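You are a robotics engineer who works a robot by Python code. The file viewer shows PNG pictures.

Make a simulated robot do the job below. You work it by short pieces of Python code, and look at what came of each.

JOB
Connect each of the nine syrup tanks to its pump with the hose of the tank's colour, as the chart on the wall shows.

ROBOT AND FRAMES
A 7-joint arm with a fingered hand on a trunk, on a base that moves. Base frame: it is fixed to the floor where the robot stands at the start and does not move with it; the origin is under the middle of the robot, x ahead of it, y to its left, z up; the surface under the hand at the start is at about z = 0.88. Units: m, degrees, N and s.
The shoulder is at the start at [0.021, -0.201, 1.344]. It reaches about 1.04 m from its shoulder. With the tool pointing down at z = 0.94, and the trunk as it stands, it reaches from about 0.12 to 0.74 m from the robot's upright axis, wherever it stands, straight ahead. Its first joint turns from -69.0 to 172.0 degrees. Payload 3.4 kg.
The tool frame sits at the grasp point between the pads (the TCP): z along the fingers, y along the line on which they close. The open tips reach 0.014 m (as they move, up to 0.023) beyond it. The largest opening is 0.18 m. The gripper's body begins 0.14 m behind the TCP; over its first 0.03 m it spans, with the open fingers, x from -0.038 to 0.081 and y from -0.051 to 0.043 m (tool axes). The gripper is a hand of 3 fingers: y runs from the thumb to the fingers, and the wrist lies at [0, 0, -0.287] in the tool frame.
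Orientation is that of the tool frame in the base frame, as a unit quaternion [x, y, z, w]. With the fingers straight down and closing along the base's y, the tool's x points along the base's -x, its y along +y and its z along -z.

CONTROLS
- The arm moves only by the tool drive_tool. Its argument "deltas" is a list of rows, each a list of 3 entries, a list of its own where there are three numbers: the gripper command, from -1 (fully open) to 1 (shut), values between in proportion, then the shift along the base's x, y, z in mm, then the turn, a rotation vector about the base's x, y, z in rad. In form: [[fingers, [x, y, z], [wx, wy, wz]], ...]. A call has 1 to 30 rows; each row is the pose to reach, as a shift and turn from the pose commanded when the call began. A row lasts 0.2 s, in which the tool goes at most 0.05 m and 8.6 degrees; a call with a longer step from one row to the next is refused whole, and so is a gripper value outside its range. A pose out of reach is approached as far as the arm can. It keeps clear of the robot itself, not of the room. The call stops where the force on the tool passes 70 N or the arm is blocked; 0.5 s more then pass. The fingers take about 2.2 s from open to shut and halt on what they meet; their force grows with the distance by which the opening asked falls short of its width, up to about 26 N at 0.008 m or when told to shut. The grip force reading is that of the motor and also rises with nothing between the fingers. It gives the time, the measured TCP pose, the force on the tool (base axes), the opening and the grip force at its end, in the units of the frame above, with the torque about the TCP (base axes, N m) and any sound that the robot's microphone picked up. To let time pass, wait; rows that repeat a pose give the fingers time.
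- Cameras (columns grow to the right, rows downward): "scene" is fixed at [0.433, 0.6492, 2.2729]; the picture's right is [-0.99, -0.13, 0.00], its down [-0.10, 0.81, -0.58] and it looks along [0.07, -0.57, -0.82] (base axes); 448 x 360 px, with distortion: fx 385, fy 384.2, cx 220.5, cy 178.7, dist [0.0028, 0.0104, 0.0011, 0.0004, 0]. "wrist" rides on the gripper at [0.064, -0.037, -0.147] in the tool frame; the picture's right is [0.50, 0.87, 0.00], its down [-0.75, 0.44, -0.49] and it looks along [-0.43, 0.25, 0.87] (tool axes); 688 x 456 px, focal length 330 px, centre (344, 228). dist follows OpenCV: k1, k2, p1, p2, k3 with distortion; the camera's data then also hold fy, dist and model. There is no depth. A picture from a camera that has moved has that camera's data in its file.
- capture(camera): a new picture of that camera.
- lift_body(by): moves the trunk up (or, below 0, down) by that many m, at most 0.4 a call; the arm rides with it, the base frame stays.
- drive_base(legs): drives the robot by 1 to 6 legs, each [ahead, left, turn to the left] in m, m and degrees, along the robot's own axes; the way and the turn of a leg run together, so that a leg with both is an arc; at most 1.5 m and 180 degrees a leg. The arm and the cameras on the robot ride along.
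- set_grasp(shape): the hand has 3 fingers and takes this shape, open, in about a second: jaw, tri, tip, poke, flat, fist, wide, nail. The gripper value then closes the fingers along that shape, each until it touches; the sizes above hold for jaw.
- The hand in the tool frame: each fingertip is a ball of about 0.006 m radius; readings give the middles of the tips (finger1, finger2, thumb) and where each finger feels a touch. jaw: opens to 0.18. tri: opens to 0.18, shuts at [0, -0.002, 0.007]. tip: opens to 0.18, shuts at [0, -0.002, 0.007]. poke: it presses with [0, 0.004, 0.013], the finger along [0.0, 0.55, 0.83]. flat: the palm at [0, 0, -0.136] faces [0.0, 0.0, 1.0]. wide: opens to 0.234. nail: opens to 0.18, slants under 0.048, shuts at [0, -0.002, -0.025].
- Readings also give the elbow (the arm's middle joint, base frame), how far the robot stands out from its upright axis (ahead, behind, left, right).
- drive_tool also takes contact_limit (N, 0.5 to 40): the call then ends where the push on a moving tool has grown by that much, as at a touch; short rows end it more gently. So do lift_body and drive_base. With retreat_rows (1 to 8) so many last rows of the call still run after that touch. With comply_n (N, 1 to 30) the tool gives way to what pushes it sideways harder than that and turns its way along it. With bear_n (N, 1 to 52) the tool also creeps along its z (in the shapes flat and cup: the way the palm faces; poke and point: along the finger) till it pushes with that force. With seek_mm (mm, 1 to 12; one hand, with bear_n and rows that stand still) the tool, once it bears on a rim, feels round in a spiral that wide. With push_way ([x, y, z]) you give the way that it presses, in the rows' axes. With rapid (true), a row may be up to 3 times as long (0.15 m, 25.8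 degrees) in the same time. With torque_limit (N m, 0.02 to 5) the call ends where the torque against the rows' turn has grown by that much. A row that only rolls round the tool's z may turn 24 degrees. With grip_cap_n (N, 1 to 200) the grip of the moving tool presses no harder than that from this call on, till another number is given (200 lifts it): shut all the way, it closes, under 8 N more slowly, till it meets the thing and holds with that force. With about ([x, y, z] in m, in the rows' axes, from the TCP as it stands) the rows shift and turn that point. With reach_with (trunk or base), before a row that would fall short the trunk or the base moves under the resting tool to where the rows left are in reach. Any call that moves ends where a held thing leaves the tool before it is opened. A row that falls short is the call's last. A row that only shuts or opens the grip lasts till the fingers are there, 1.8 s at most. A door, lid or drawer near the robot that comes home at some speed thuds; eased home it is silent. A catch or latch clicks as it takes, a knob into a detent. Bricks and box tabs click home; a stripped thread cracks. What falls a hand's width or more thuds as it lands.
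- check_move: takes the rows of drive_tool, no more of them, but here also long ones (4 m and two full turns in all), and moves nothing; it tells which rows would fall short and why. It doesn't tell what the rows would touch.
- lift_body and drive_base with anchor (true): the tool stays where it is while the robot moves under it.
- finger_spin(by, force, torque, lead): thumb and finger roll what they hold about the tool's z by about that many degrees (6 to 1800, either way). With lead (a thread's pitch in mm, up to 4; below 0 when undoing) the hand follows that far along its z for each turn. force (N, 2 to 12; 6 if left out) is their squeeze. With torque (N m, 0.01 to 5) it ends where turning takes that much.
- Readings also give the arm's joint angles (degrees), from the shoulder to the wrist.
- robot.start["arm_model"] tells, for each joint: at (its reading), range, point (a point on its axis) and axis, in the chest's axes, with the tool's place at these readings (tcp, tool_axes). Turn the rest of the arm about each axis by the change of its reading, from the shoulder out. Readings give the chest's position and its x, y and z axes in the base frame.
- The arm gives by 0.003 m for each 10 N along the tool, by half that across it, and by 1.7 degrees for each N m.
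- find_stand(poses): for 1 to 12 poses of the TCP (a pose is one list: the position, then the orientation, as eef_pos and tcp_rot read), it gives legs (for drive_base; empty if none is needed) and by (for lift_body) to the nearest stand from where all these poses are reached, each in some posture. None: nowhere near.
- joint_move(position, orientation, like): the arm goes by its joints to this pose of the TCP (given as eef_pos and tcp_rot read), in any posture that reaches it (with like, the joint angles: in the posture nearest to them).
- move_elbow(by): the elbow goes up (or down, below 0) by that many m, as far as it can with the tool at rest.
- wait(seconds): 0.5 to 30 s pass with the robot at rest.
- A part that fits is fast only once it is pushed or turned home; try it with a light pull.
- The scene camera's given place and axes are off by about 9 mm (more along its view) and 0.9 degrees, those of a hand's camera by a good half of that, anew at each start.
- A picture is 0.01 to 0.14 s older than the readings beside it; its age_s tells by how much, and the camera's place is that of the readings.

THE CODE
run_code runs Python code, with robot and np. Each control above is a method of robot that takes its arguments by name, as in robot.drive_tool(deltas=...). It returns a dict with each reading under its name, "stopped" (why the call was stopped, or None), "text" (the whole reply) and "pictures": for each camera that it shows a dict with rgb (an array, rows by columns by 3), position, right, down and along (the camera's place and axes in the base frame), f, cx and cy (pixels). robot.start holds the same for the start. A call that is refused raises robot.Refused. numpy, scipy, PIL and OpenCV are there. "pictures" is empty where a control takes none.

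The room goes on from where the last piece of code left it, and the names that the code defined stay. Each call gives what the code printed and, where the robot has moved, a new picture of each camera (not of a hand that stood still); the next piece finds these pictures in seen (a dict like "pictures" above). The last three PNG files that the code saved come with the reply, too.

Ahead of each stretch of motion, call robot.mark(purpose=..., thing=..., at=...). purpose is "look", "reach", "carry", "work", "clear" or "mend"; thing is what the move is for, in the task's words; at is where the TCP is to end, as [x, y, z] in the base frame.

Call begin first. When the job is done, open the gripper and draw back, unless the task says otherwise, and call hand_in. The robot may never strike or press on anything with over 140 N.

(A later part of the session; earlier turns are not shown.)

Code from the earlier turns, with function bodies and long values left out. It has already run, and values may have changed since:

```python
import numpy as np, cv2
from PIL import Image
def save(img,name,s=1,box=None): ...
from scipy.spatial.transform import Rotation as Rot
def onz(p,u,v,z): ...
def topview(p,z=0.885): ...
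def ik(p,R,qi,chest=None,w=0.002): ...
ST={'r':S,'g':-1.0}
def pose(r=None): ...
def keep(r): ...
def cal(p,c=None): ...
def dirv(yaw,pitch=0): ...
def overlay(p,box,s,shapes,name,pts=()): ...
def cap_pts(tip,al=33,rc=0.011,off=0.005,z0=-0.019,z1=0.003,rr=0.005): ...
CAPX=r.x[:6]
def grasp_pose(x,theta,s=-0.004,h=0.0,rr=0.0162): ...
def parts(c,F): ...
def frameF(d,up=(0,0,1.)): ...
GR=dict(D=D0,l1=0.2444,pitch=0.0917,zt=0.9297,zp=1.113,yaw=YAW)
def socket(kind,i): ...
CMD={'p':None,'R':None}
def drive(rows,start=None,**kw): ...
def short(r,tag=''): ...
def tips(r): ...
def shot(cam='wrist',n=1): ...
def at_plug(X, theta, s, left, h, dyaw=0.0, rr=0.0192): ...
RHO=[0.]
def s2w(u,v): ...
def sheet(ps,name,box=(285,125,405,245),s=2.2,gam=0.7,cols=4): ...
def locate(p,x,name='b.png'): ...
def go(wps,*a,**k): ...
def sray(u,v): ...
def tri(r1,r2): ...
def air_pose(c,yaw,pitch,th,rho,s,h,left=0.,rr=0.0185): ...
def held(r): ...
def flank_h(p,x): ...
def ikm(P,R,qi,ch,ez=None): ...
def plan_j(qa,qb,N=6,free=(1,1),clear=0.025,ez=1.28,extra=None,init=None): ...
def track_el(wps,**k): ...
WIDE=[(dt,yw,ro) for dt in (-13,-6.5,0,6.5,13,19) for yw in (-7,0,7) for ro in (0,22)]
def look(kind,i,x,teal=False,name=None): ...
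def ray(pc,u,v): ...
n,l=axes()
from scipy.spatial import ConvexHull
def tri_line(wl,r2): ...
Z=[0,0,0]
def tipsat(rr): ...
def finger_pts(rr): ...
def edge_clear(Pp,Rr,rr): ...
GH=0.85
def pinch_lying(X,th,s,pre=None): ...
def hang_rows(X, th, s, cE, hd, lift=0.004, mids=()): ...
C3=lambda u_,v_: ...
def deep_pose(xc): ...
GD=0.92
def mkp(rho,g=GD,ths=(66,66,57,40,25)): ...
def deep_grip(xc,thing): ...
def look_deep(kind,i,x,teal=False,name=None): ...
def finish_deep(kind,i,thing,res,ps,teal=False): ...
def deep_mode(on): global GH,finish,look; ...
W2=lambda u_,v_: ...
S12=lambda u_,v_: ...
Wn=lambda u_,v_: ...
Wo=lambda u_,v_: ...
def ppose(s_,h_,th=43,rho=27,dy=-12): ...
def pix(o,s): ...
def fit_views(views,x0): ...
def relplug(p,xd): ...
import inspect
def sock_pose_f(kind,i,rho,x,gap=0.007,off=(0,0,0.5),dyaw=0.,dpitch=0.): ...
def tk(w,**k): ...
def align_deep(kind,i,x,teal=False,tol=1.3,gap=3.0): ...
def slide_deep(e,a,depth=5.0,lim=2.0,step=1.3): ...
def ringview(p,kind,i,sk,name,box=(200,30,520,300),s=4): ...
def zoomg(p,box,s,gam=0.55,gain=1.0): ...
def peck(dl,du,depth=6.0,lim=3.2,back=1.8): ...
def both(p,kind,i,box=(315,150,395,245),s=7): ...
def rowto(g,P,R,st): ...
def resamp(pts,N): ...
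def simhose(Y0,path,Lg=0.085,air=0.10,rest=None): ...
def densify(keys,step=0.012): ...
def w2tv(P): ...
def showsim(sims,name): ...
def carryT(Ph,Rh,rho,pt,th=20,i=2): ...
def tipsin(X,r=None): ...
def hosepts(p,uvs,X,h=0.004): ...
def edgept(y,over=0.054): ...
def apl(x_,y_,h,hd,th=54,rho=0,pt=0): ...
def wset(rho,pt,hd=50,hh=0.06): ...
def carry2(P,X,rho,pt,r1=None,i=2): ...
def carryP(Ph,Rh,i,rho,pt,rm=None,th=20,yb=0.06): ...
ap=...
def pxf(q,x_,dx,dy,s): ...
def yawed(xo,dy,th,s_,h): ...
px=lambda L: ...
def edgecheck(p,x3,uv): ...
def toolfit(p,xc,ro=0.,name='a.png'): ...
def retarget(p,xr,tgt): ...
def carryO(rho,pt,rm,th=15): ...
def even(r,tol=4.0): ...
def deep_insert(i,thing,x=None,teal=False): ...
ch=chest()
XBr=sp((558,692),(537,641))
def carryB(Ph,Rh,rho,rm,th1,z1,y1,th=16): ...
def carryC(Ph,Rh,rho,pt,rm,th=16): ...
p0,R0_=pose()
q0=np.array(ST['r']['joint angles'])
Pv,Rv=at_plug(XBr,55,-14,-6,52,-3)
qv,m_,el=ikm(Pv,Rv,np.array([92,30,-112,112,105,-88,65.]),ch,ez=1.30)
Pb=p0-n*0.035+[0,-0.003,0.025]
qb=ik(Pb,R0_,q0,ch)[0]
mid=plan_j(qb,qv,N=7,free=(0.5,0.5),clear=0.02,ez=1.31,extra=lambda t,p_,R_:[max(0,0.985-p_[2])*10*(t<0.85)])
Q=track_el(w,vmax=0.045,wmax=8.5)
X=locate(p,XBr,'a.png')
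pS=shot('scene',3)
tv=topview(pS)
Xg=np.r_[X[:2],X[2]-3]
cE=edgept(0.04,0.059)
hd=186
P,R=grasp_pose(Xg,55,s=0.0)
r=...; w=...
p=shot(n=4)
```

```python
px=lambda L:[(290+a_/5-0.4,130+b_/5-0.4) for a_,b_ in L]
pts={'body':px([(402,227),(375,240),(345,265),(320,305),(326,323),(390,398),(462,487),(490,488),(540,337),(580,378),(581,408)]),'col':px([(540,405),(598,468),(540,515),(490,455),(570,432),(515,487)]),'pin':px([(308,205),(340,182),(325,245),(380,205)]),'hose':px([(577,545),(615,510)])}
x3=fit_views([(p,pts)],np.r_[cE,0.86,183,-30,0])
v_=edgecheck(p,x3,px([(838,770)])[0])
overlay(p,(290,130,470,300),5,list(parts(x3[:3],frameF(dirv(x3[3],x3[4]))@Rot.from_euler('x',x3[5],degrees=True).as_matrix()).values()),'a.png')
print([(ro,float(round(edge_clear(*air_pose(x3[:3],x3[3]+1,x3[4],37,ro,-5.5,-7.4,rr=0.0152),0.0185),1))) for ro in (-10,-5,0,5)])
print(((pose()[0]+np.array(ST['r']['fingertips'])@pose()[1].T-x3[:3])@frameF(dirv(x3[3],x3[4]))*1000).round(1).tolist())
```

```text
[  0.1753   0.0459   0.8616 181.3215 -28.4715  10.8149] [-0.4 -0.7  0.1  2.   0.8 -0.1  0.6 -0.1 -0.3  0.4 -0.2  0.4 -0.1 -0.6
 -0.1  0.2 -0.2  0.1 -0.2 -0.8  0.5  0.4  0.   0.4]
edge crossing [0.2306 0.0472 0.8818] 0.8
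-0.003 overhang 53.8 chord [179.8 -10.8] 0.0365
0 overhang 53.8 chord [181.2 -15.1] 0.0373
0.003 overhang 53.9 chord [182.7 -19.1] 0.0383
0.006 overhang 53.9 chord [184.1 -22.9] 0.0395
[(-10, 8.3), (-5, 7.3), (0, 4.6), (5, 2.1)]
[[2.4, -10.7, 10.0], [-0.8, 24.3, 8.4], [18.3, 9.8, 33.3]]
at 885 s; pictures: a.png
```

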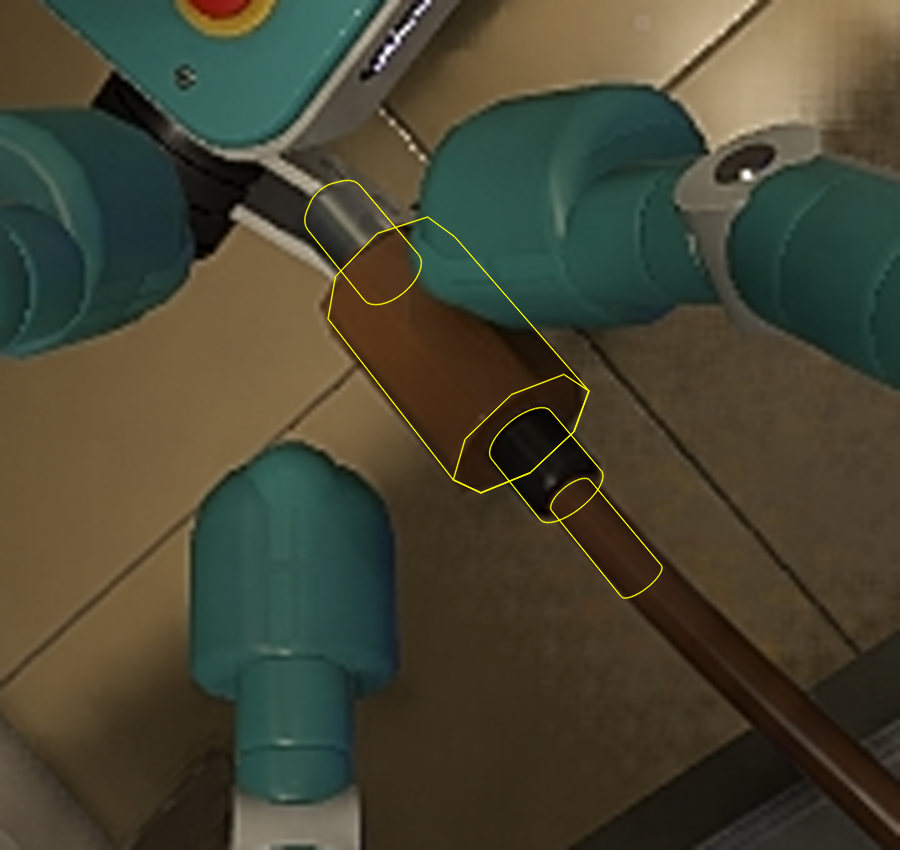

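```python
xc=x3.copy();xc[:3]+=v_*0.001;xc[4]=-27
Pm,Rm=air_pose(xc[:3],xc[3]+1,xc[4],37,-4,-1,8,rr=0.0152)
r=go([(Pm,Rm,0.69)],vmax=0.008,wmax=5,tag='over')
p=shot(n=4);xr,x0=toolfit(p,xc)
```

```text
over t 885.7 pos [0.1701, 0.0464, 0.8776] F [-0.1, -0.1, 0.3] w 0.0268 grip 0.1 [] 
predicted [ 0.3 11.8 13. ] [37.3 -0.5] fit [ 0.8 11.   9.3] [36.6  0.8 25.9] (268, 0.41)
at 886 s; pictures: scene, wrist, a.png
```

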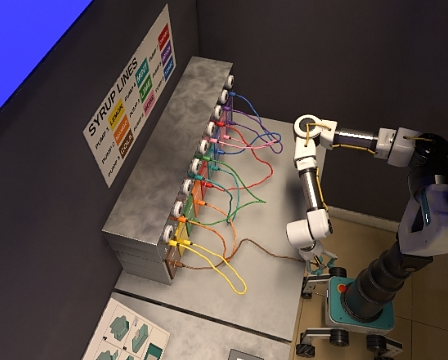

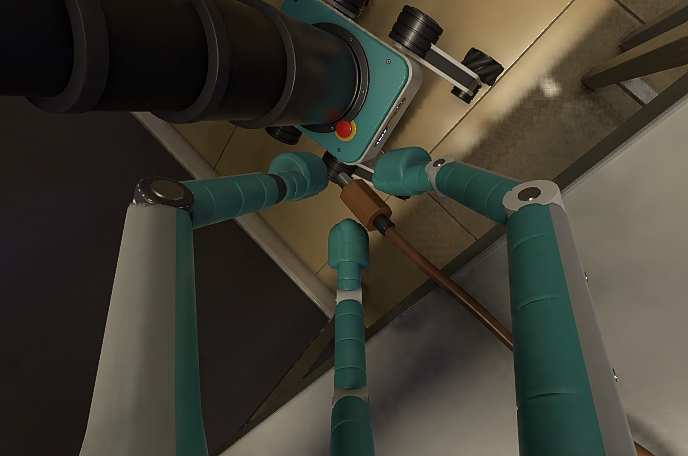

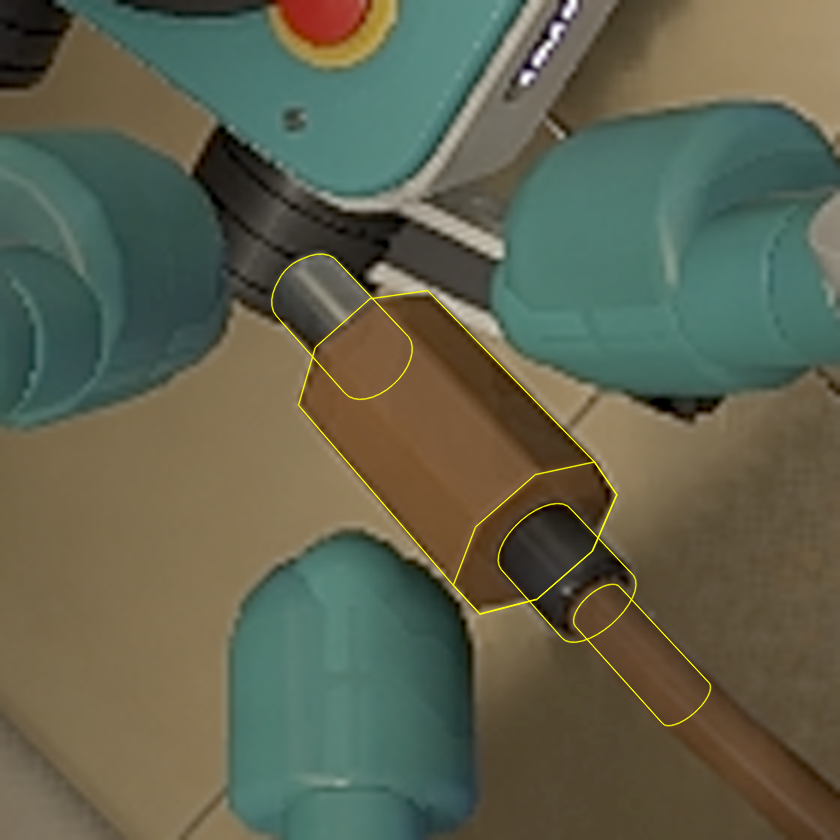

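```python
Pg,Rg,xc=retarget(p,xr,np.r_[0.0003,-0.0016,0.0062,36.5,0.5,0]);print(xc.round(4),edge_clear(Pg,Rg,0.0185))
r=go([(Pg,Rg,0.69)],vmax=0.006,wmax=4,tag='under',contact_limit=4)
p=shot(n=4);xr,x0=toolfit(p,xc);p0,R0_=pose();print(r['joint angles'],r['elbow'])
for rho,rm,th1,z1,y1 in ((0,0,52,0.99,-0.12),(0,0,57,0.99,-0.12),(0,-8,55,0.99,-0.15),(8,0,56,0.985,-0.14)):
    print('  ',rho,rm,th1,z1,y1,end=' ');Q=track_el(carryB(p0,R0_,rho,rm,th1,z1,y1),vmax=0.045,wmax=8.5)
```

```text
[  0.1761   0.046    0.8638 182.829  -27.6263] 6.286883771778313
under t 887.0 pos [0.1808, 0.0467, 0.8684] F [0.7, -0.6, -0.1] w 0.0268 grip 0.0 [] 
predicted [ 0.9 -1.9  5.4] [36.5  0.7] fit [ 0.1 -1.6  8.7] [37.6 -0.2 18.6] (215, 0.4)
[83.6, 18.2, -102.9, 118.7, 102.4, -79.0, 98.0] [0.29, -0.2901, 1.2225]
   0 0 52 0.99 -0.12 err 0.000 dq [ 3.  2.  5.  5. 12.  9. 10.] margin 0 q2 17..22 elbow z min 1.23 end [ 0.27 -0.3   1.38] wrist-rack 0.319 [ 109.   19. -133.  110.   17.  -77.  -52.] every row is in reach
   0 0 57 0.99 -0.12 err 0.000 dq [ 3.  2.  5.  5. 11.  9. 10.] margin 0 q2 18..25 elbow z min 1.23 end [ 0.28 -0.31  1.36] wrist-rack 0.319 [ 107.   21. -131.  109.   16.  -78.  -54.] every row is in reach
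   0 -8 55 0.99 -0.15 err 0.000 dq [ 3.  4.  5.  5. 12.  9. 11.] margin 1 q2 17..31 elbow z min 1.23 end [ 0.27 -0.31  1.37] wrist-rack 0.319 [ 109.   20. -133.  109.   16.  -78.  -52.] every row is in reach
   8 0 56 0.985 -0.14 err 0.000 dq [ 3.  3.  5.  5. 11.  9. 10.] margin 0 q2 15..28 elbow z min 1.23 end [ 0.28 -0.3   1.37] wrist-rack 0.319 [ 109.   18. -132.  109.   19.  -80.  -60.] every row is in reach
at 887 s; pictures: scene, wrist, a.png
```

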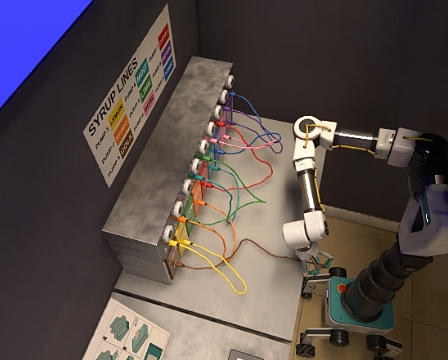

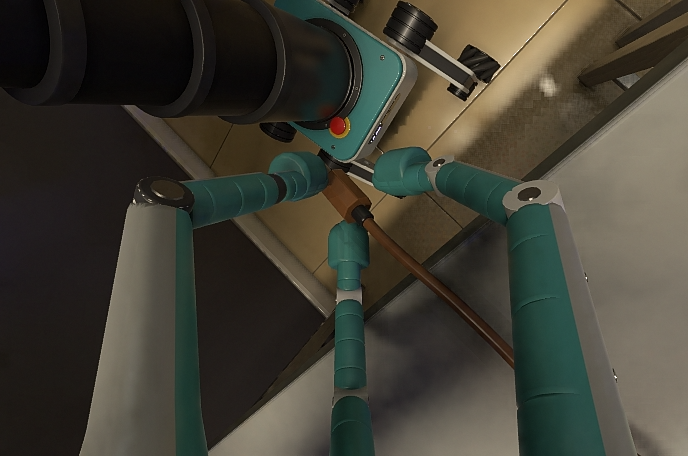

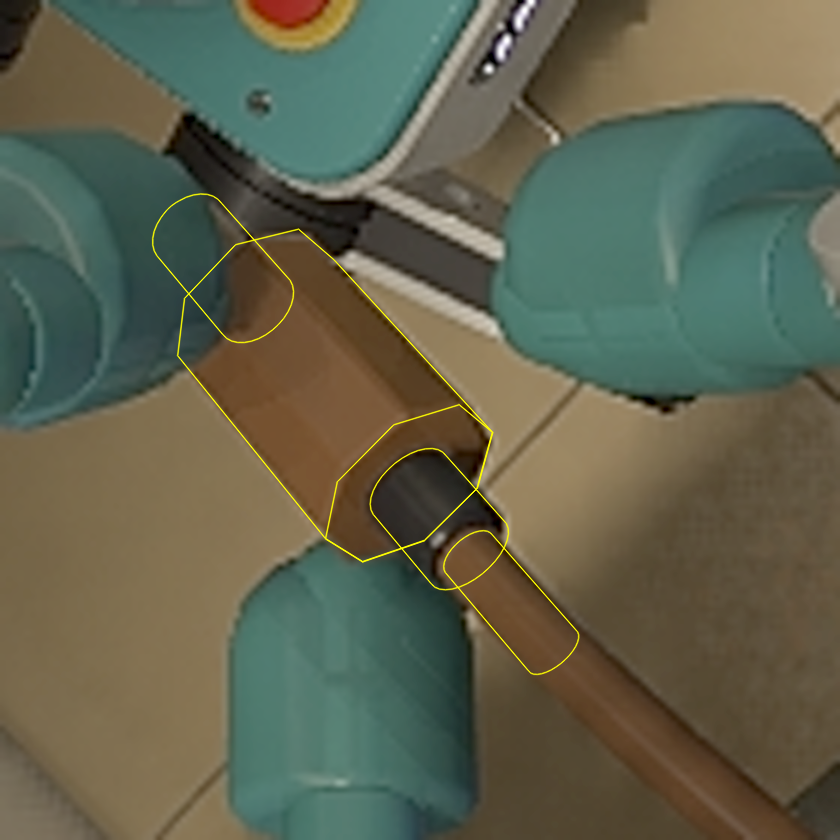

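```python
r=keep(robot.move_elbow(by=0.085));short(r,'elbow');print(r['joint angles'],r['elbow']);CMD['p']=None
p=shot(n=4);xr,x0=toolfit(p,xc);p0,R0_=pose()
for rho,rm,th1,z1,y1 in ((0,0,52,0.99,-0.12),(0,0,56,0.99,-0.13),(8,0,56,0.985,-0.14)):
    print('  ',rho,rm,th1,z1,y1,end=' ');Q=track_el(carryB(p0,R0_,rho,rm,th1,z1,y1),vmax=0.045,wmax=8.5)
```

```text
elbow t 888.2 pos [0.181, 0.0467, 0.8682] F [0.5, 0.5, 0.1] w 0.0268 grip 0.0 [] 
[96.9, 12.9, -115.8, 118.1, 111.6, -64.8, 93.7] [0.2952, -0.2583, 1.306]
predicted [ 0.9 -2.1  5.2] [36.5  0.7] fit [ 0.2 -2.   8. ] [37.6 -0.4 20. ] (212, 0.4)
   0 0 52 0.99 -0.12 err 0.000 dq [ 3.  2.  5.  5. 13.  8. 10.] margin 8 q2 13..19 elbow z min 1.29 end [ 0.27 -0.29  1.41] wrist-rack 0.319 [ 114.   16. -139.  110.   19.  -75.  -46.] every row is in reach
   0 0 56 0.99 -0.13 err 0.000 dq [ 2.  3.  5.  5. 13.  8. 10.] margin 8 q2 13..23 elbow z min 1.29 end [ 0.27 -0.29  1.4 ] wrist-rack 0.319 [ 114.   16. -139.  110.   19.  -75.  -46.] every row is in reach
   8 0 56 0.985 -0.14 err 0.000 dq [ 2.  3.  5.  5. 12.  7. 10.] margin 7 q2 11..24 elbow z min 1.29 end [ 0.27 -0.27  1.41] wrist-rack 0.319 [ 115.   14. -140.  109.   22.  -76.  -53.] every row is in reach
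at 888 s; pictures: scene, wrist, a.png
```

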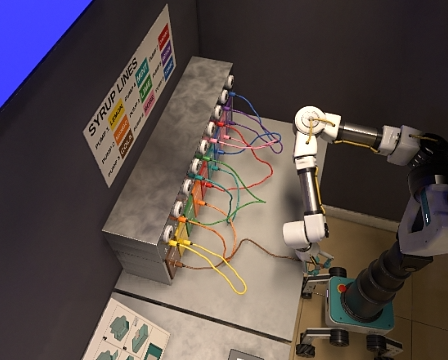

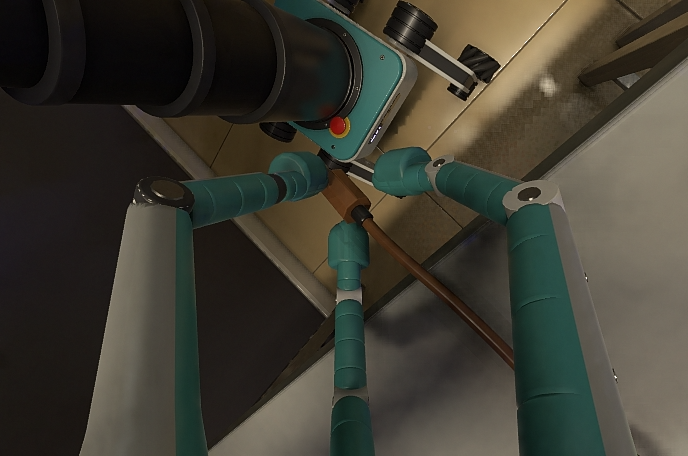

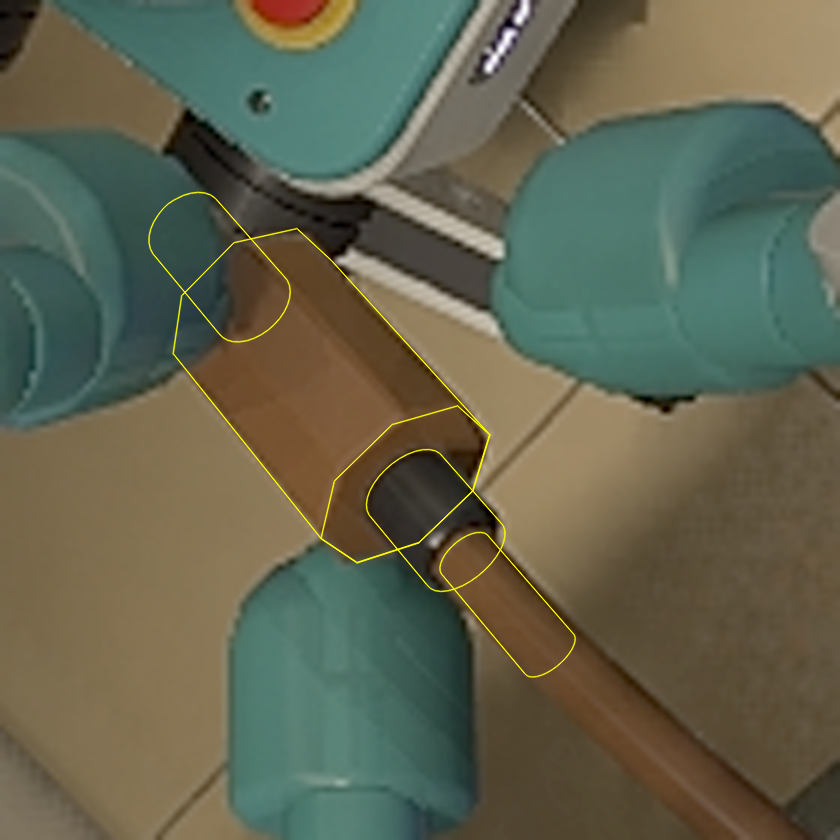

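```python
deep_mode(True);BIAS=np.array([-0.2,1.0]);RHO[0]=0;w=carryB(p0,R0_,0,0,54,0.99,-0.125,th=18)
d=(R0_[:,2]*0.6+[0,0,-0.4]).tolist()
r=drive([[0.77,d,Z],[0.85,d,Z],[GD,d,Z],[GD,d,Z]],grip_cap_n=16);short(r,'close');tips(r)
p=shot();x=fit_wide(p,np.r_[0.001,0.001,0.008,30,0,0],False,hyp=WIDE,span=10,sy=4);p['x']=x;fh=flank_h(p,x);print((x[:3]*1000).round(1),x[3:].round(1),p['fit'],fh)
ps=[p];res=None
if held(r) and even(r,3.5) and fh[0]<0.8:
    robot.mark(purpose='carry',thing='brown hose plug to pump 3',at=(w[-1][0]+n*0.02).tolist())
    r=go(w,vmax=0.042,wmax=8.0);tips(r);print(r['joint angles'],r['elbow'])
    if not r['stopped'] and held(r):
        p,sk,x,e,a=look('pump',3,None);ps.append(p)
        Image.fromarray(both(p,'pump',3,box=(305,135,405,245),s=6)).save('b.png')
sheet(ps[-8:],'a.png',cols=min(4,len(ps)),s=3.5,box=(290,125,410,245))
```

```text
close t 889.4 pos [0.1806, 0.0458, 0.868] F [0.8, -0.1, 0.7] w 0.0215 grip 16.2 ['mean force: [0.04, 0.22, -0.04]', 'touch: [[0.0091, 0.0049, 0.0051], [-0.0068, 0.0045, 0.0047], [0.0012, -0.0094, 0.0064]]'] 
   tips [[12.5, 6.5, 6.1], [-11.2, 4.7, 4.8], [-0.2, -10.9, 4.8]] D 16.5
[ 2.2 -0.7 10.7] [27.6 -3.2 27.8] (179, 0.4) (np.float64(-2.0985901946575973), np.float64(-7.69627770733449))
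go t 895.7 pos [0.6414, -0.0261, 1.1222] F [-0.2, 0.2, 0.3] w 0.0192 grip 16.4 ['touch: [[0.0077, 0.006, 0.0055], [-0.0061, 0.0057, 0.0051], [0.0006, -0.0079, 0.0061]]'] 
   tips [[11.3, 8.3, 5.5], [-9.4, 7.6, 5.4], [0.2, -12.5, 6.5]] D 20.4
[106.4, 21.8, -127.2, 110.4, 17.8, -78.7, -57.9] [0.275, -0.3187, 1.3592]
look t 895.7 x [ 2.   0.5 12.6] [15.9 -3.4 25.3] err [-4.7 -2.4 -2.4] [-1.2 -2.3] sock [ 0.1 -2.9 -0.2] (22, 81) (145, 0.49) touch [[-8.0, -6.2, -3.3], [-9.1, 7.6, -2.9], [-4.0, 1.2, 9.9]]
at 896 s; pictures: scene, wrist, b.png, a.png
```

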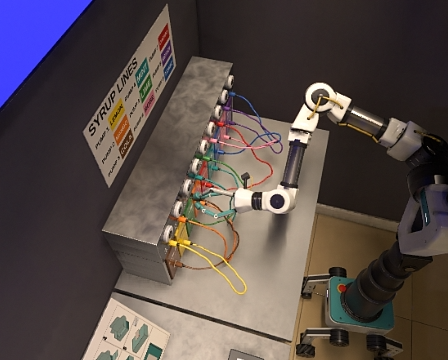

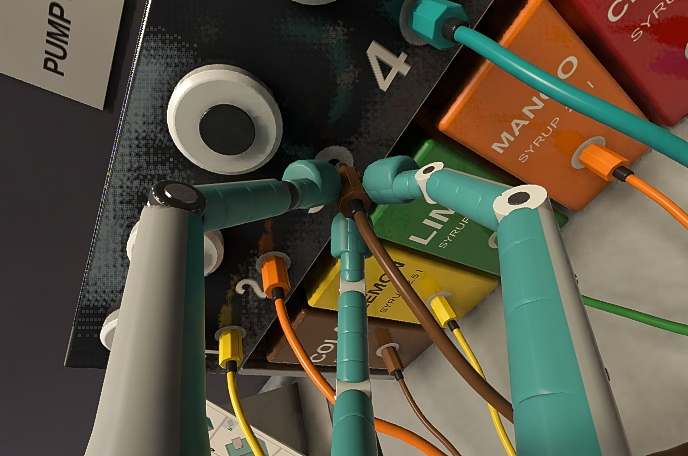

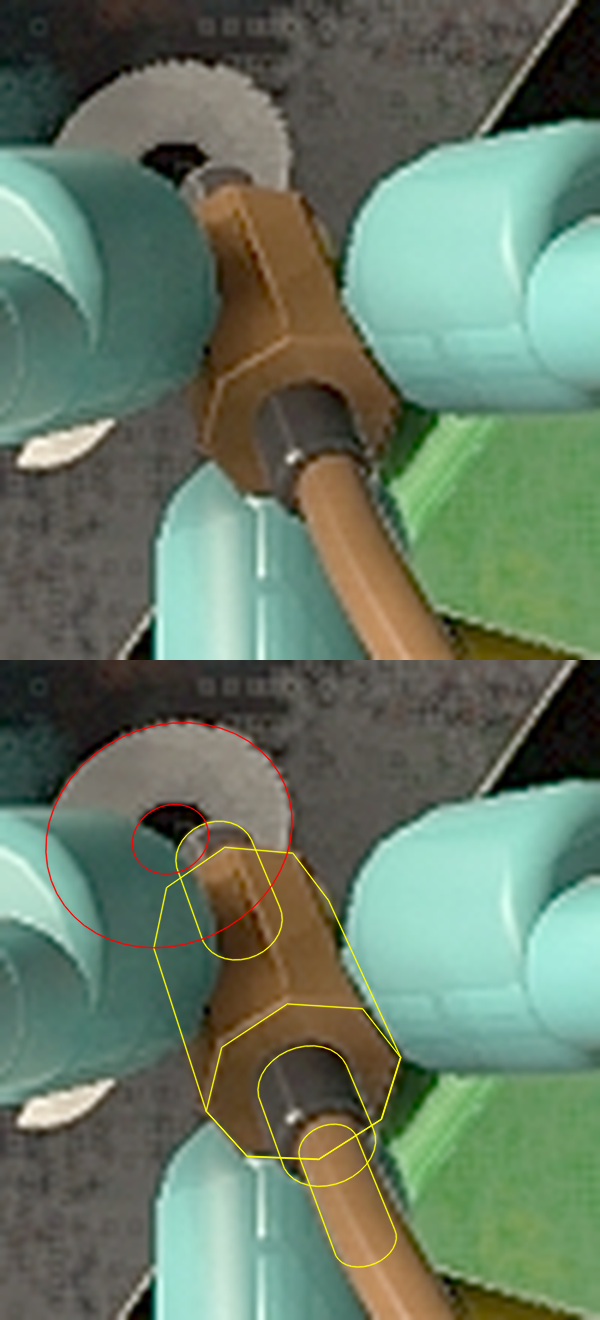

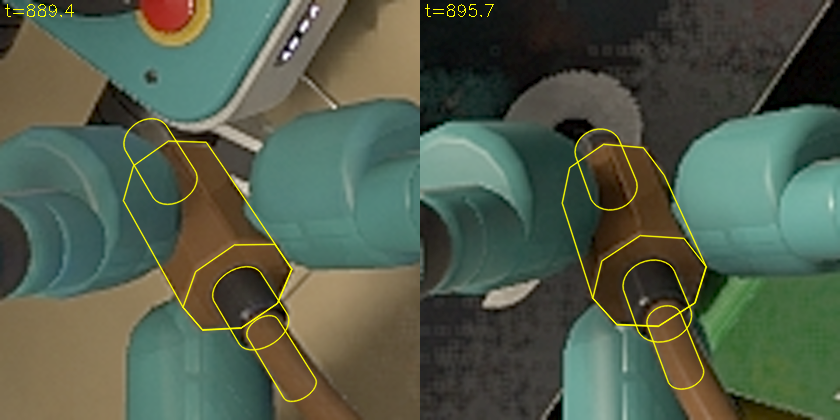

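```python
ok,res,ps=deep_insert(3,'brown hose plug into pump 3',x);print(ok)
sheet(ps[-8:],'a.png',cols=min(4,len(ps)),s=3.2,box=(290,125,410,245))
```

```text
look t 895.7 x [ 1.6  0.1 13.1] [ 12.8  -4.3 -17.8] err [-4.  -2.7 -3.1] [-2.2 -5.2] sock [ 1.  -0.6  0.5] (21, 82) (139, 0.52) touch [[-8.2, -6.7, -4.0], [-9.6, 7.0, -3.7], [-5.1, 0.7, 9.4]]
shift t 901.3 pos [0.6425, -0.025, 1.1245] F [-0.2, 0.8, 0.2] w 0.0183 grip 12.0 ['touch: [[0.0009, 0.0032, 0.005], [-0.0031, 0.005, 0.0041], [0.0005, -0.0121, 0.0062]]'] 
look t 901.3 x [ 0.  -3.1  5.7] [ 11.7 -12.    9.2] err [-9.5 -1.4  5.3] [-9.9 -2.8] sock [ 0.5 -1.5  1.3] (24, 78) (85, 0.58) touch [[-1.7, -1.3, -6.0], [-3.8, 2.4, -7.6], [2.4, 0.0, 8.7]]
shift t 902.7 pos [0.6427, -0.0253, 1.124] F [-0.1, -1.0, 0.3] w 0.0074 grip 13.6 [] STOP: stopped in row 1: the held thing left the tool; the commanded pose is now the measured one
NOT HELD
False
at 903 s; pictures: scene, wrist, a.png
```

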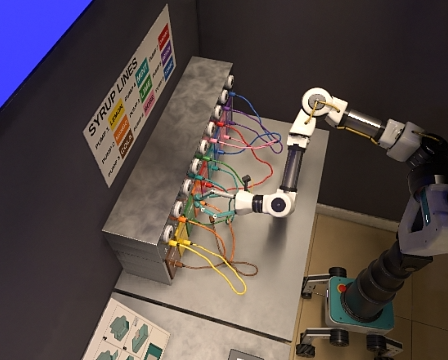

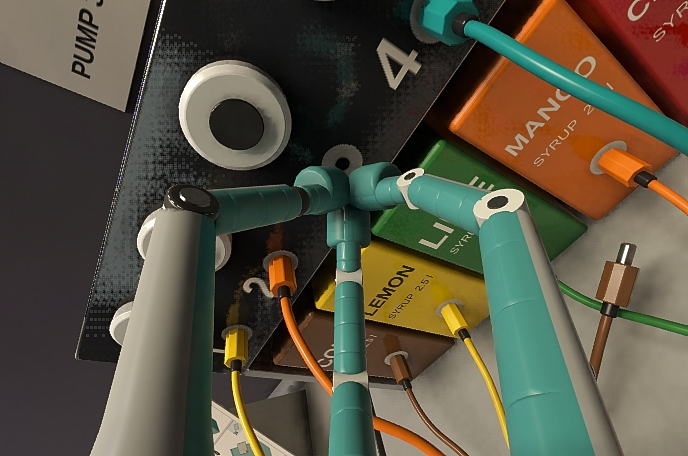

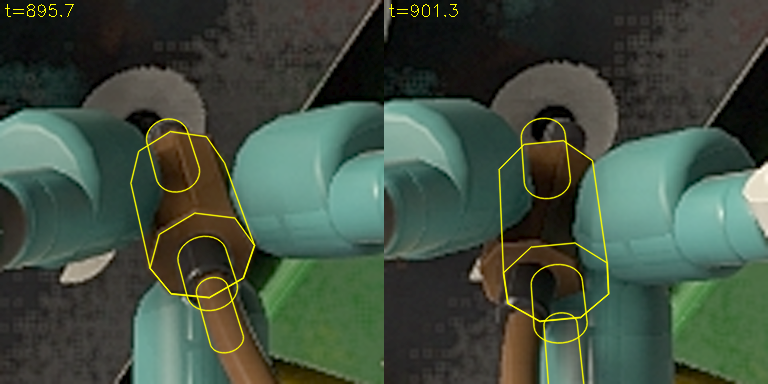

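```python
p=shot(n=4);pS=shot('scene',6);tv=topview(pS);save(tv,'a.png',1.25,box=(350,230,1450,850))
Image.fromarray(zoomg(pS,(160,170,290,300),8,0.8)).save('b.png')
Image.fromarray(zoomg(p,(540,200,688,400),5,0.7)).save('c.png')
```

```text
at 903 s; pictures: a.png, b.png, c.png
```

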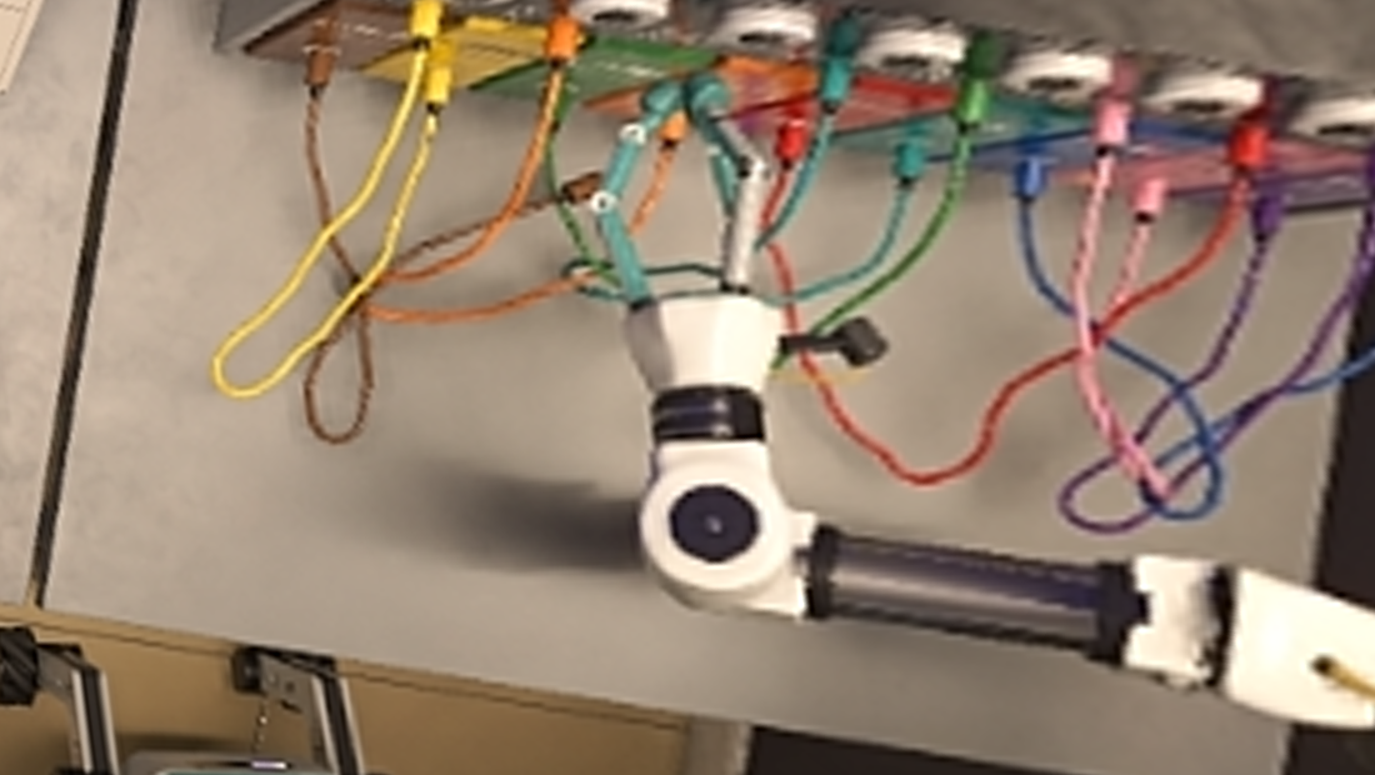

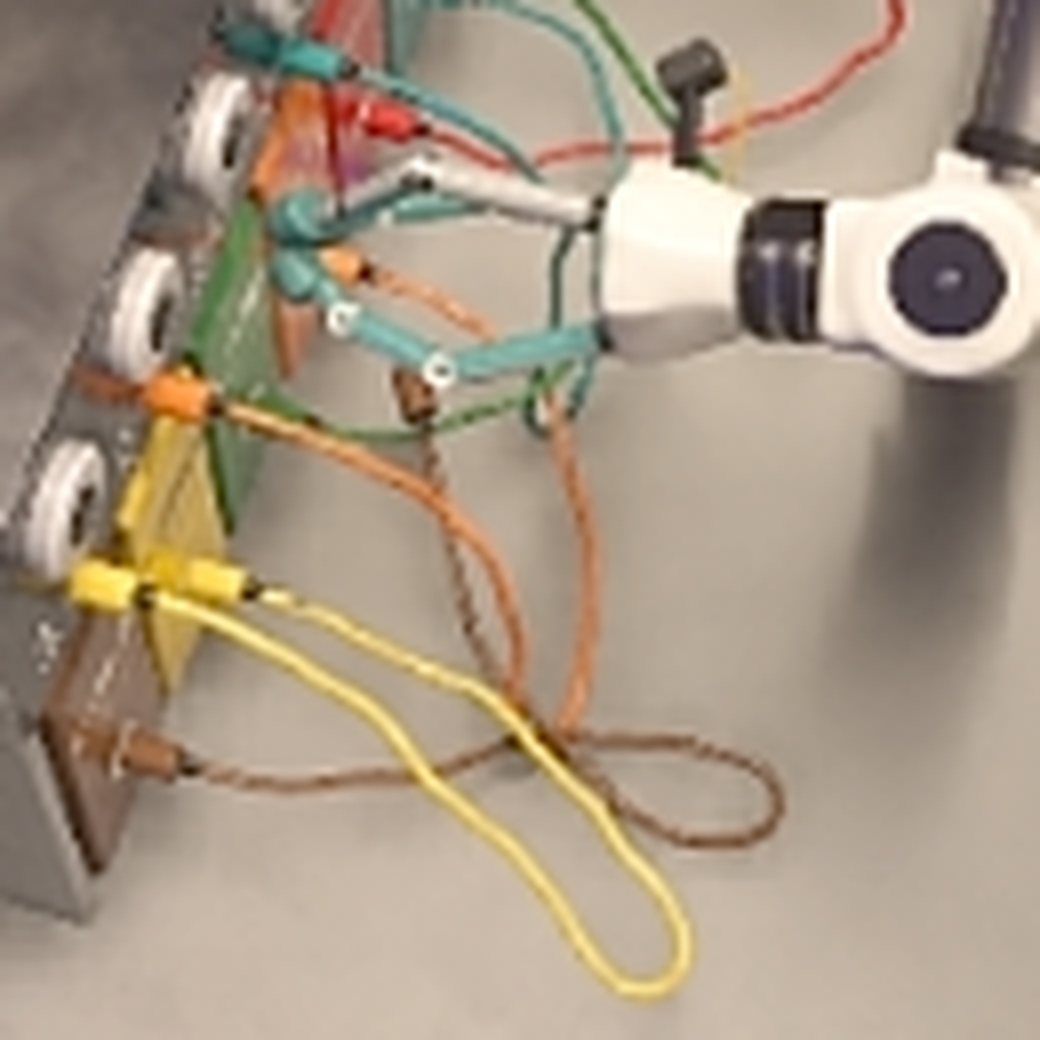

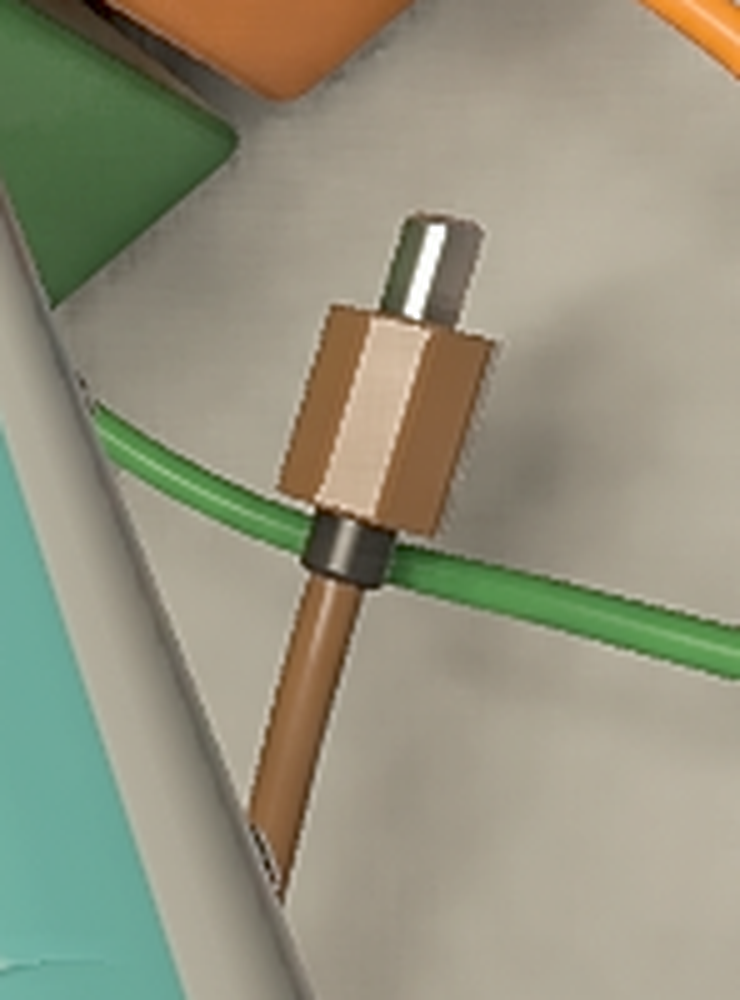

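```python
px=lambda L:[(540+a_/5-0.4,200+b_/5-0.4) for a_,b_ in L]
pts={'body':px([(330,305),(497,342),(437,535),(278,488),(304,397),(467,440),(375,313),(345,510)]),'col':px([(305,565),(388,585),(313,520),(397,540),(350,585)]),'pin':px([(405,217),(484,228),(440,211),(381,300),(460,318)]),'hose':px([(297,620),(353,632)])}
c0=onz(cal(p),620,283,0.935);print(c0)
xb=fit_views([(p,pts)],np.r_[c0,295,0,0])
wr=lambda u_,v_:ray(cal(p),u_,v_)
print('tri centre',tri(wr(617.5,283.5),sray(582,186)),'collar',tri(wr(610,309.5),sray(561,196)))
gw=[wr(*q) for q in ((560,283),(580,297),(600,306),(622,313),(650,320),(686,330))]
for uv in ((551,150),(555,180),(563,205),(575,235),(590,260)): print('green',uv,*[np.round(v,4) for v in tri_line(gw,sray(*uv))])
ow=[wr(*q) for q in ((286,302),(292,330),(308,362),(330,392),(378,426),(410,438),(440,453))]
for uv in ((555,70),(547,120),(535,165),(515,205),(490,240),(455,265)): print('orange up',uv,*[np.round(v,4) for v in tri_line(ow,sray(*uv))])
tw=[wr(*q) for q in ((470,27),(510,58),(560,88),(620,117),(686,150))]
for uv in ((828,115),(815,165),(795,205),(770,240)): print('teal up',uv,*[np.round(v,4) for v in tri_line(tw,sray(*uv))])
overlay(p,(540,200,688,400),4,list(parts(xb[:3],frameF(dirv(xb[3],xb[4]))@Rot.from_euler('x',xb[5],degrees=True).as_matrix()).values()),'a.png')
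```

```text
[ 0.6107 -0.0541  0.935 ]
[  0.6085  -0.0539   0.9432 292.8375   8.1922  13.2285] [ 0.4 -0.5 -0.   0.3  0.3 -0.7 -0.7 -0.6 -0.4  1.4  0.6  0.6  0.1 -0.4
  0.2 -0.  -0.4  0.3  1.1  0.4  0.4]
tri centre (array([ 0.2126, -0.1244,  1.8727]), np.float64(0.47605174707894304)) collar (array([ 0.2556, -0.1577,  1.8152]), np.float64(0.5185680434157414))
green (551, 150) [ 0.1749 -0.1741  1.8127] 0.4167
green (555, 180) [ 0.1852 -0.1709  1.7933] 0.4623
green (563, 205) [ 0.1903 -0.1693  1.7836] 0.5023
green (575, 235) [ 0.1939 -0.1682  1.7767] 0.549
green (590, 260) [ 0.1935 -0.1683  1.7774] 0.5875
orange up (555, 70) [-0.1958 -0.648   1.5509] 0.3364
orange up (547, 120) [-0.0843 -0.5557  1.4946] 0.4357
orange up (535, 165) [ 0.0172 -0.4717  1.4432] 0.5106
orange up (515, 205) [ 0.1117 -0.3935  1.3954] 0.5588
orange up (490, 240) [ 0.198  -0.3221  1.3517] 0.5883
orange up (455, 265) [ 0.2774 -0.2565  1.3116] 0.5849
teal up (828, 115) [-0.2876  0.1871  1.8854] 0.0016
teal up (815, 165) [-0.3615  0.1977  1.7988] 0.0007
teal up (795, 205) [-0.4089  0.2081  1.7255] 0.0061
teal up (770, 240) [-0.3901  0.2023  1.7147] 0.0644
at 903 s; pictures: a.png
```

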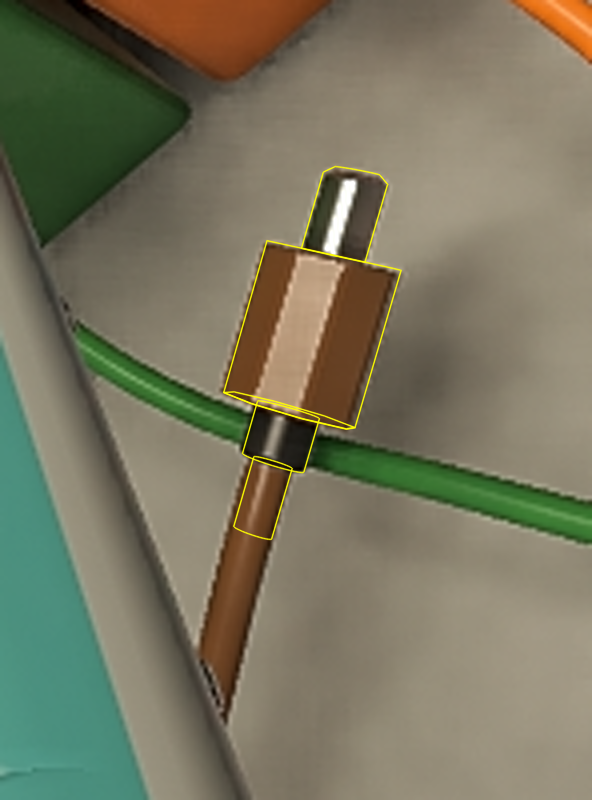

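```python
def tray(u,v):
    o=np.array(pS['position']);a=np.r_[s2w(u,v),0.885];d=a-o;return o,d/np.linalg.norm(d)
print('tri centre',tri(wr(617.5,283.5),tray(582,186)),'collar',tri(wr(610,309.5),tray(561,196)))
print('check T4 plug',tri(wr(621,165),tray(674,120)),socket('tank',4)-n*0.0135,'T1',tri(wr(399,367),tray(318,68)),socket('tank',1)-n*0.0135)
GRN=[];ORU=[];TEU=[]
for uv in ((551,150),(555,180),(563,205),(575,235),(590,260)): a_,e_=tri_line(gw,tray(*uv));GRN.append(a_);print('green',uv,a_.round(4),round(e_,4))
for uv in ((555,70),(547,120),(535,165),(515,205),(490,240),(455,265)): a_,e_=tri_line(ow,tray(*uv));ORU.append(a_);print('orange up',uv,a_.round(4),round(e_,4))
for uv in ((828,115),(815,165),(795,205),(770,240)): a_,e_=tri_line(tw,tray(*uv));TEU.append(a_);print('teal up',uv,a_.round(4),round(e_,4))
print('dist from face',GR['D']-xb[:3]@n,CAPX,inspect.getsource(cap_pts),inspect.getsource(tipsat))
```

```text
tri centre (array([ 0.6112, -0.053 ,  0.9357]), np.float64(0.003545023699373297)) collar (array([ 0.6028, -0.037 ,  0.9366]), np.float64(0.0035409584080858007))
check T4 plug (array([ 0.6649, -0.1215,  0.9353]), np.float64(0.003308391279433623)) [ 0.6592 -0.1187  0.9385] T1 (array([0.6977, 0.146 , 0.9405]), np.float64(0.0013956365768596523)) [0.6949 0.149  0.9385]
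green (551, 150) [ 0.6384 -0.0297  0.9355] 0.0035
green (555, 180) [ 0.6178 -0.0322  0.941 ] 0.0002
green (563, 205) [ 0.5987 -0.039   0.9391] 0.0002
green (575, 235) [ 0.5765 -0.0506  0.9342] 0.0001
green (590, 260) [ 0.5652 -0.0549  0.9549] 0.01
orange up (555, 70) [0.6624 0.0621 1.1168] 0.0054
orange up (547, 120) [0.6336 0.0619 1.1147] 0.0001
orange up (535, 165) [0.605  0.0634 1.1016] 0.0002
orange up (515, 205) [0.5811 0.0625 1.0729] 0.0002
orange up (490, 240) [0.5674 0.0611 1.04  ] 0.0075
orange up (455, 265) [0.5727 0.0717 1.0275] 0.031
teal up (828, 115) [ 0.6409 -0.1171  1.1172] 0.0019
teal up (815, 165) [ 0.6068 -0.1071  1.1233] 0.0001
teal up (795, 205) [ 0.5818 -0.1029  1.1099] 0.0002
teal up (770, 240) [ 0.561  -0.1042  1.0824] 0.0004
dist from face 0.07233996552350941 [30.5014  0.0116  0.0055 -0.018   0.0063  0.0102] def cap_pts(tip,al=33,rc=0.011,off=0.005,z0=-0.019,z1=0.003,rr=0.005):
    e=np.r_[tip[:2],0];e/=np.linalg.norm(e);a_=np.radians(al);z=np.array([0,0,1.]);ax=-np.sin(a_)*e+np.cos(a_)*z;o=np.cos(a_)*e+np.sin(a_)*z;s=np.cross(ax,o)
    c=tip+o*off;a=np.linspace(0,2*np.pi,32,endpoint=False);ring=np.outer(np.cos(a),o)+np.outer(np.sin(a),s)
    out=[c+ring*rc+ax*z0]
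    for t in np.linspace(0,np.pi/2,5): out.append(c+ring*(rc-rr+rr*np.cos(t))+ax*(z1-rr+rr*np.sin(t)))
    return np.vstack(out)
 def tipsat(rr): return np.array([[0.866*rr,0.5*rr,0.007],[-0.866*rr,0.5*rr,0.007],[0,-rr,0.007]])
at 903 s; pictures: none, as the robot has not moved
```

```python
xc=np.r_[0.6095,-0.0535,0.940,293,5]
def poly(P,k=25): P=np.array(P);return np.vstack([a+(b-a)*np.linspace(0,1,k)[:,None] for a,b in zip(P[:-1],P[1:])])
def greenline(xc):
    g0=xc[:3]-dirv(xc[3],xc[4])*0.018-[0,0,0.007];return poly([g0+[0.036,0.008,0.004],g0+[0.017,0.005,0.0025],g0,g0+[-0.024,-0.012,-0.004],g0+[-0.05,-0.028,-0.007]])
ORP=poly(ORU[:4]+[[0.562,0.066,1.04],[0.54,0.08,0.99],[0.52,0.11,0.93]]);TEP=poly(TEU+[[0.545,-0.11,1.02],[0.535,-0.10,0.95]])
def handpts(rr):
    out=[]
    for t in tipsat(rr):
        e=np.r_[t[:2],0]/rr;k1=t+e*0.027+[0,0,-0.036];k2=t+e*0.046+[0,0,-0.075];b=e*0.028+[0,0,-0.14]
        for a_,b_ in ((t,k1),(k1,k2),(k2,b)): out+=[np.r_[a_+(b_-a_)*f,0.01] for f in np.linspace(0,1,6)]
    out+=[np.r_[0,0,z,0.042] for z in np.arange(-0.165,-0.3,-0.02)]+[np.r_[0.064,-0.037,-0.15,0.02]];return np.array(out)
def clr(P,R,L,rr=0.0192):
    H=handpts(rr);Q=P+H[:,:3]@R.T;return float(round((np.linalg.norm(Q[:,None]-L[None],axis=2).min(1)-H[:,3]).min()*1000-3,1))
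def gclr(P,R,G,rr=0.0185):
    Q=P+finger_pts(rr)@R.T;h=len(Q)//2;out=[]
    for q in (Q[:h],Q[h:]):
        D=q[:,None]-G[None];hd_=np.linalg.norm(D[...,:2],axis=2);j=hd_.argmin(1);m=hd_.min(1)<0.003
        out.append(float(round(((D[np.arange(len(q)),j,2]-np.sqrt(np.maximum(0.003**2-hd_.min(1)**2,0)))[m].min() if m.any() else 0.05)*1000,1)))
    return out
for dy,ro in ((0,0),(8,10),(12,15),(15,20)):
  for th,s_,h in ((42,-6,-2.5),(46,-5,-2.5),(46,-3,-3.5)):
    P_,R_=air_pose(xc[:3],xc[3]+dy,xc[4],th,ro,s_,h,rr=0.0162);H=handpts(0.0192);Q=P_+H[:,:3]@R_.T
    print(dy,ro,th,s_,h,'green',gclr(P_,R_,greenline(xc)),'orange',clr(P_,R_,ORP),'teal',clr(P_,R_,TEP),'rack',round((GR['D']-Q@n-H[:,3]).min()*1000),'plug in tool',(R_.T@(xc[:3]-P_)*1000).round(1))
```

```text
0 0 42 -6 -2.5 green [-6.2, -13.8] orange -32.9 teal 57.8 rack 49 plug in tool [0.  2.2 9.8]
0 0 46 -5 -2.5 green [-5.3, -13.2] orange -34.3 teal 56.8 rack 48 plug in tool [-0.   2.8  8.7]
0 0 46 -3 -3.5 green [2.0, -0.2] orange -35.4 teal 55.6 rack 47 plug in tool [-0.   3.5  6.6]
8 10 42 -6 -2.5 green [6.0, -18.0] orange -32.7 teal 53.1 rack 52 plug in tool [0.  2.2 9.8]
8 10 46 -5 -2.5 green [6.7, -17.6] orange -36.9 teal 52.6 rack 51 plug in tool [0.  2.8 8.7]
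8 10 46 -3 -3.5 green [4.3, -15.3] orange -38.7 teal 51.5 rack 50 plug in tool [-0.   3.5  6.6]
12 15 42 -6 -2.5 green [7.2, -19.8] orange -32.1 teal 51.3 rack 51 plug in tool [-0.   2.2  9.8]
12 15 46 -5 -2.5 green [8.1, -19.3] orange -37.0 teal 51.2 rack 47 plug in tool [-0.   2.8  8.7]
12 15 46 -3 -3.5 green [6.0, -17.4] orange -39.2 teal 49.9 rack 46 plug in tool [0.  3.5 6.6]
15 20 42 -6 -2.5 green [8.8, -21.1] orange -31.2 teal 50.5 rack 48 plug in tool [-0.   2.2  9.8]
15 20 46 -5 -2.5 green [9.9, -20.7] orange -35.5 teal 50.6 rack 44 plug in tool [-0.   2.8  8.7]
15 20 46 -3 -3.5 green [8.3, -17.9] orange -37.5 teal 49.4 rack 43 plug in tool [-0.   3.5  6.6]
at 903 s; pictures: none, as the robot has not moved
```

```python
def gpen(P,R,G,rr=0.0185):
    # smallest straight-line gap between the finger caps and the green hose (negative: overlap)
    Q=P+finger_pts(rr)@R.T;h=len(Q)//2;out=[]
    for q in (Q[:h],Q[h:]):
        cap=q[:192];eq=ConvexHull(cap).equations;d=(G@eq[:,:3].T+eq[:,3]).max(1).min()-0.003
        out.append(float(round(min(d,np.linalg.norm(q[192:,None]-G[None],axis=2).min()-0.003)*1000,1)))
    return out
for dy,ro in ((0,-8),(5,-12),(10,-20),(15,-28),(20,-35),(10,-35)):
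  for th,s_,h in ((42,-6,-2.5),(44,-4,-3),(44,-2.5,-4)):
    P_,R_=air_pose(xc[:3],xc[3]+dy,xc[4],th,ro,s_,h,rr=0.0162);H=handpts(0.0192);Q=P_+H[:,:3]@R_.T
    print(dy,ro,th,s_,h,'green',gpen(P_,R_,greenline(xc)),'orange',clr(P_,R_,ORP),'teal',clr(P_,R_,TEP),'rack',round((GR['D']-Q@n-H[:,3]).min()*1000),'plug in tool',(R_.T@(xc[:3]-P_)*1000).round(1))
```

```text
0 -8 42 -6 -2.5 green [-9.5, -10.4] orange -22.8 teal 57.9 rack 50 plug in tool [-0.   2.2  9.8]
0 -8 44 -4 -3 green [-8.5, -9.7] orange -22.3 teal 56.4 rack 49 plug in tool [0.  3.2 7.8]
0 -8 44 -2.5 -4 green [-7.7, -9.7] orange -23.0 teal 55.8 rack 48 plug in tool [-0.   3.5  6. ]
5 -12 42 -6 -2.5 green [-8.9, -9.4] orange -5.6 teal 54.4 rack 52 plug in tool [-0.   2.2  9.8]
5 -12 44 -4 -3 green [-7.3, -8.9] orange -4.4 teal 52.8 rack 50 plug in tool [0.  3.2 7.8]
5 -12 44 -2.5 -4 green [-6.3, -9.1] orange -4.9 teal 52.2 rack 49 plug in tool [-0.   3.5  6. ]
10 -20 42 -6 -2.5 green [-7.5, -6.8] orange 13.5 teal 43.5 rack 53 plug in tool [-0.   2.2  9.8]
10 -20 44 -4 -3 green [-6.0, -6.6] orange 16.9 teal 40.3 rack 52 plug in tool [0.  3.2 7.8]
10 -20 44 -2.5 -4 green [-4.9, -6.8] orange 17.9 teal 39.9 rack 51 plug in tool [0.  3.5 6. ]
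15 -28 42 -6 -2.5 green [-5.8, -3.7] orange 28.1 teal 30.4 rack 55 plug in tool [0.  2.2 9.8]
15 -28 44 -4 -3 green [-4.5, -4.0] orange 31.3 teal 27.3 rack 54 plug in tool [-0.   3.2  7.8]
15 -28 44 -2.5 -4 green [-3.2, -4.4] orange 32.2 teal 27.0 rack 52 plug in tool [-0.   3.5  6. ]
20 -35 42 -6 -2.5 green [-4.2, -0.8] orange 39.4 teal 18.5 rack 57 plug in tool [-0.   2.2  9.8]
20 -35 44 -4 -3 green [-2.8, -1.1] orange 42.2 teal 15.7 rack 56 plug in tool [0.  3.2 7.8]
20 -35 44 -2.5 -4 green [-2.5, -1.9] orange 43.1 teal 15.7 rack 54 plug in tool [0.  3.5 6. ]
10 -35 42 -6 -2.5 green [-6.2, -1.2] orange 27.9 teal 28.0 rack 54 plug in tool [0.  2.2 9.8]
10 -35 44 -4 -3 green [-5.0, -1.1] orange 31.5 teal 23.8 rack 53 plug in tool [0.  3.2 7.8]
10 -35 44 -2.5 -4 green [-3.6, -1.3] orange 32.4 teal 23.1 rack 51 plug in tool [-0.   3.5  6. ]
at 903 s; pictures: none, as the robot has not moved
```

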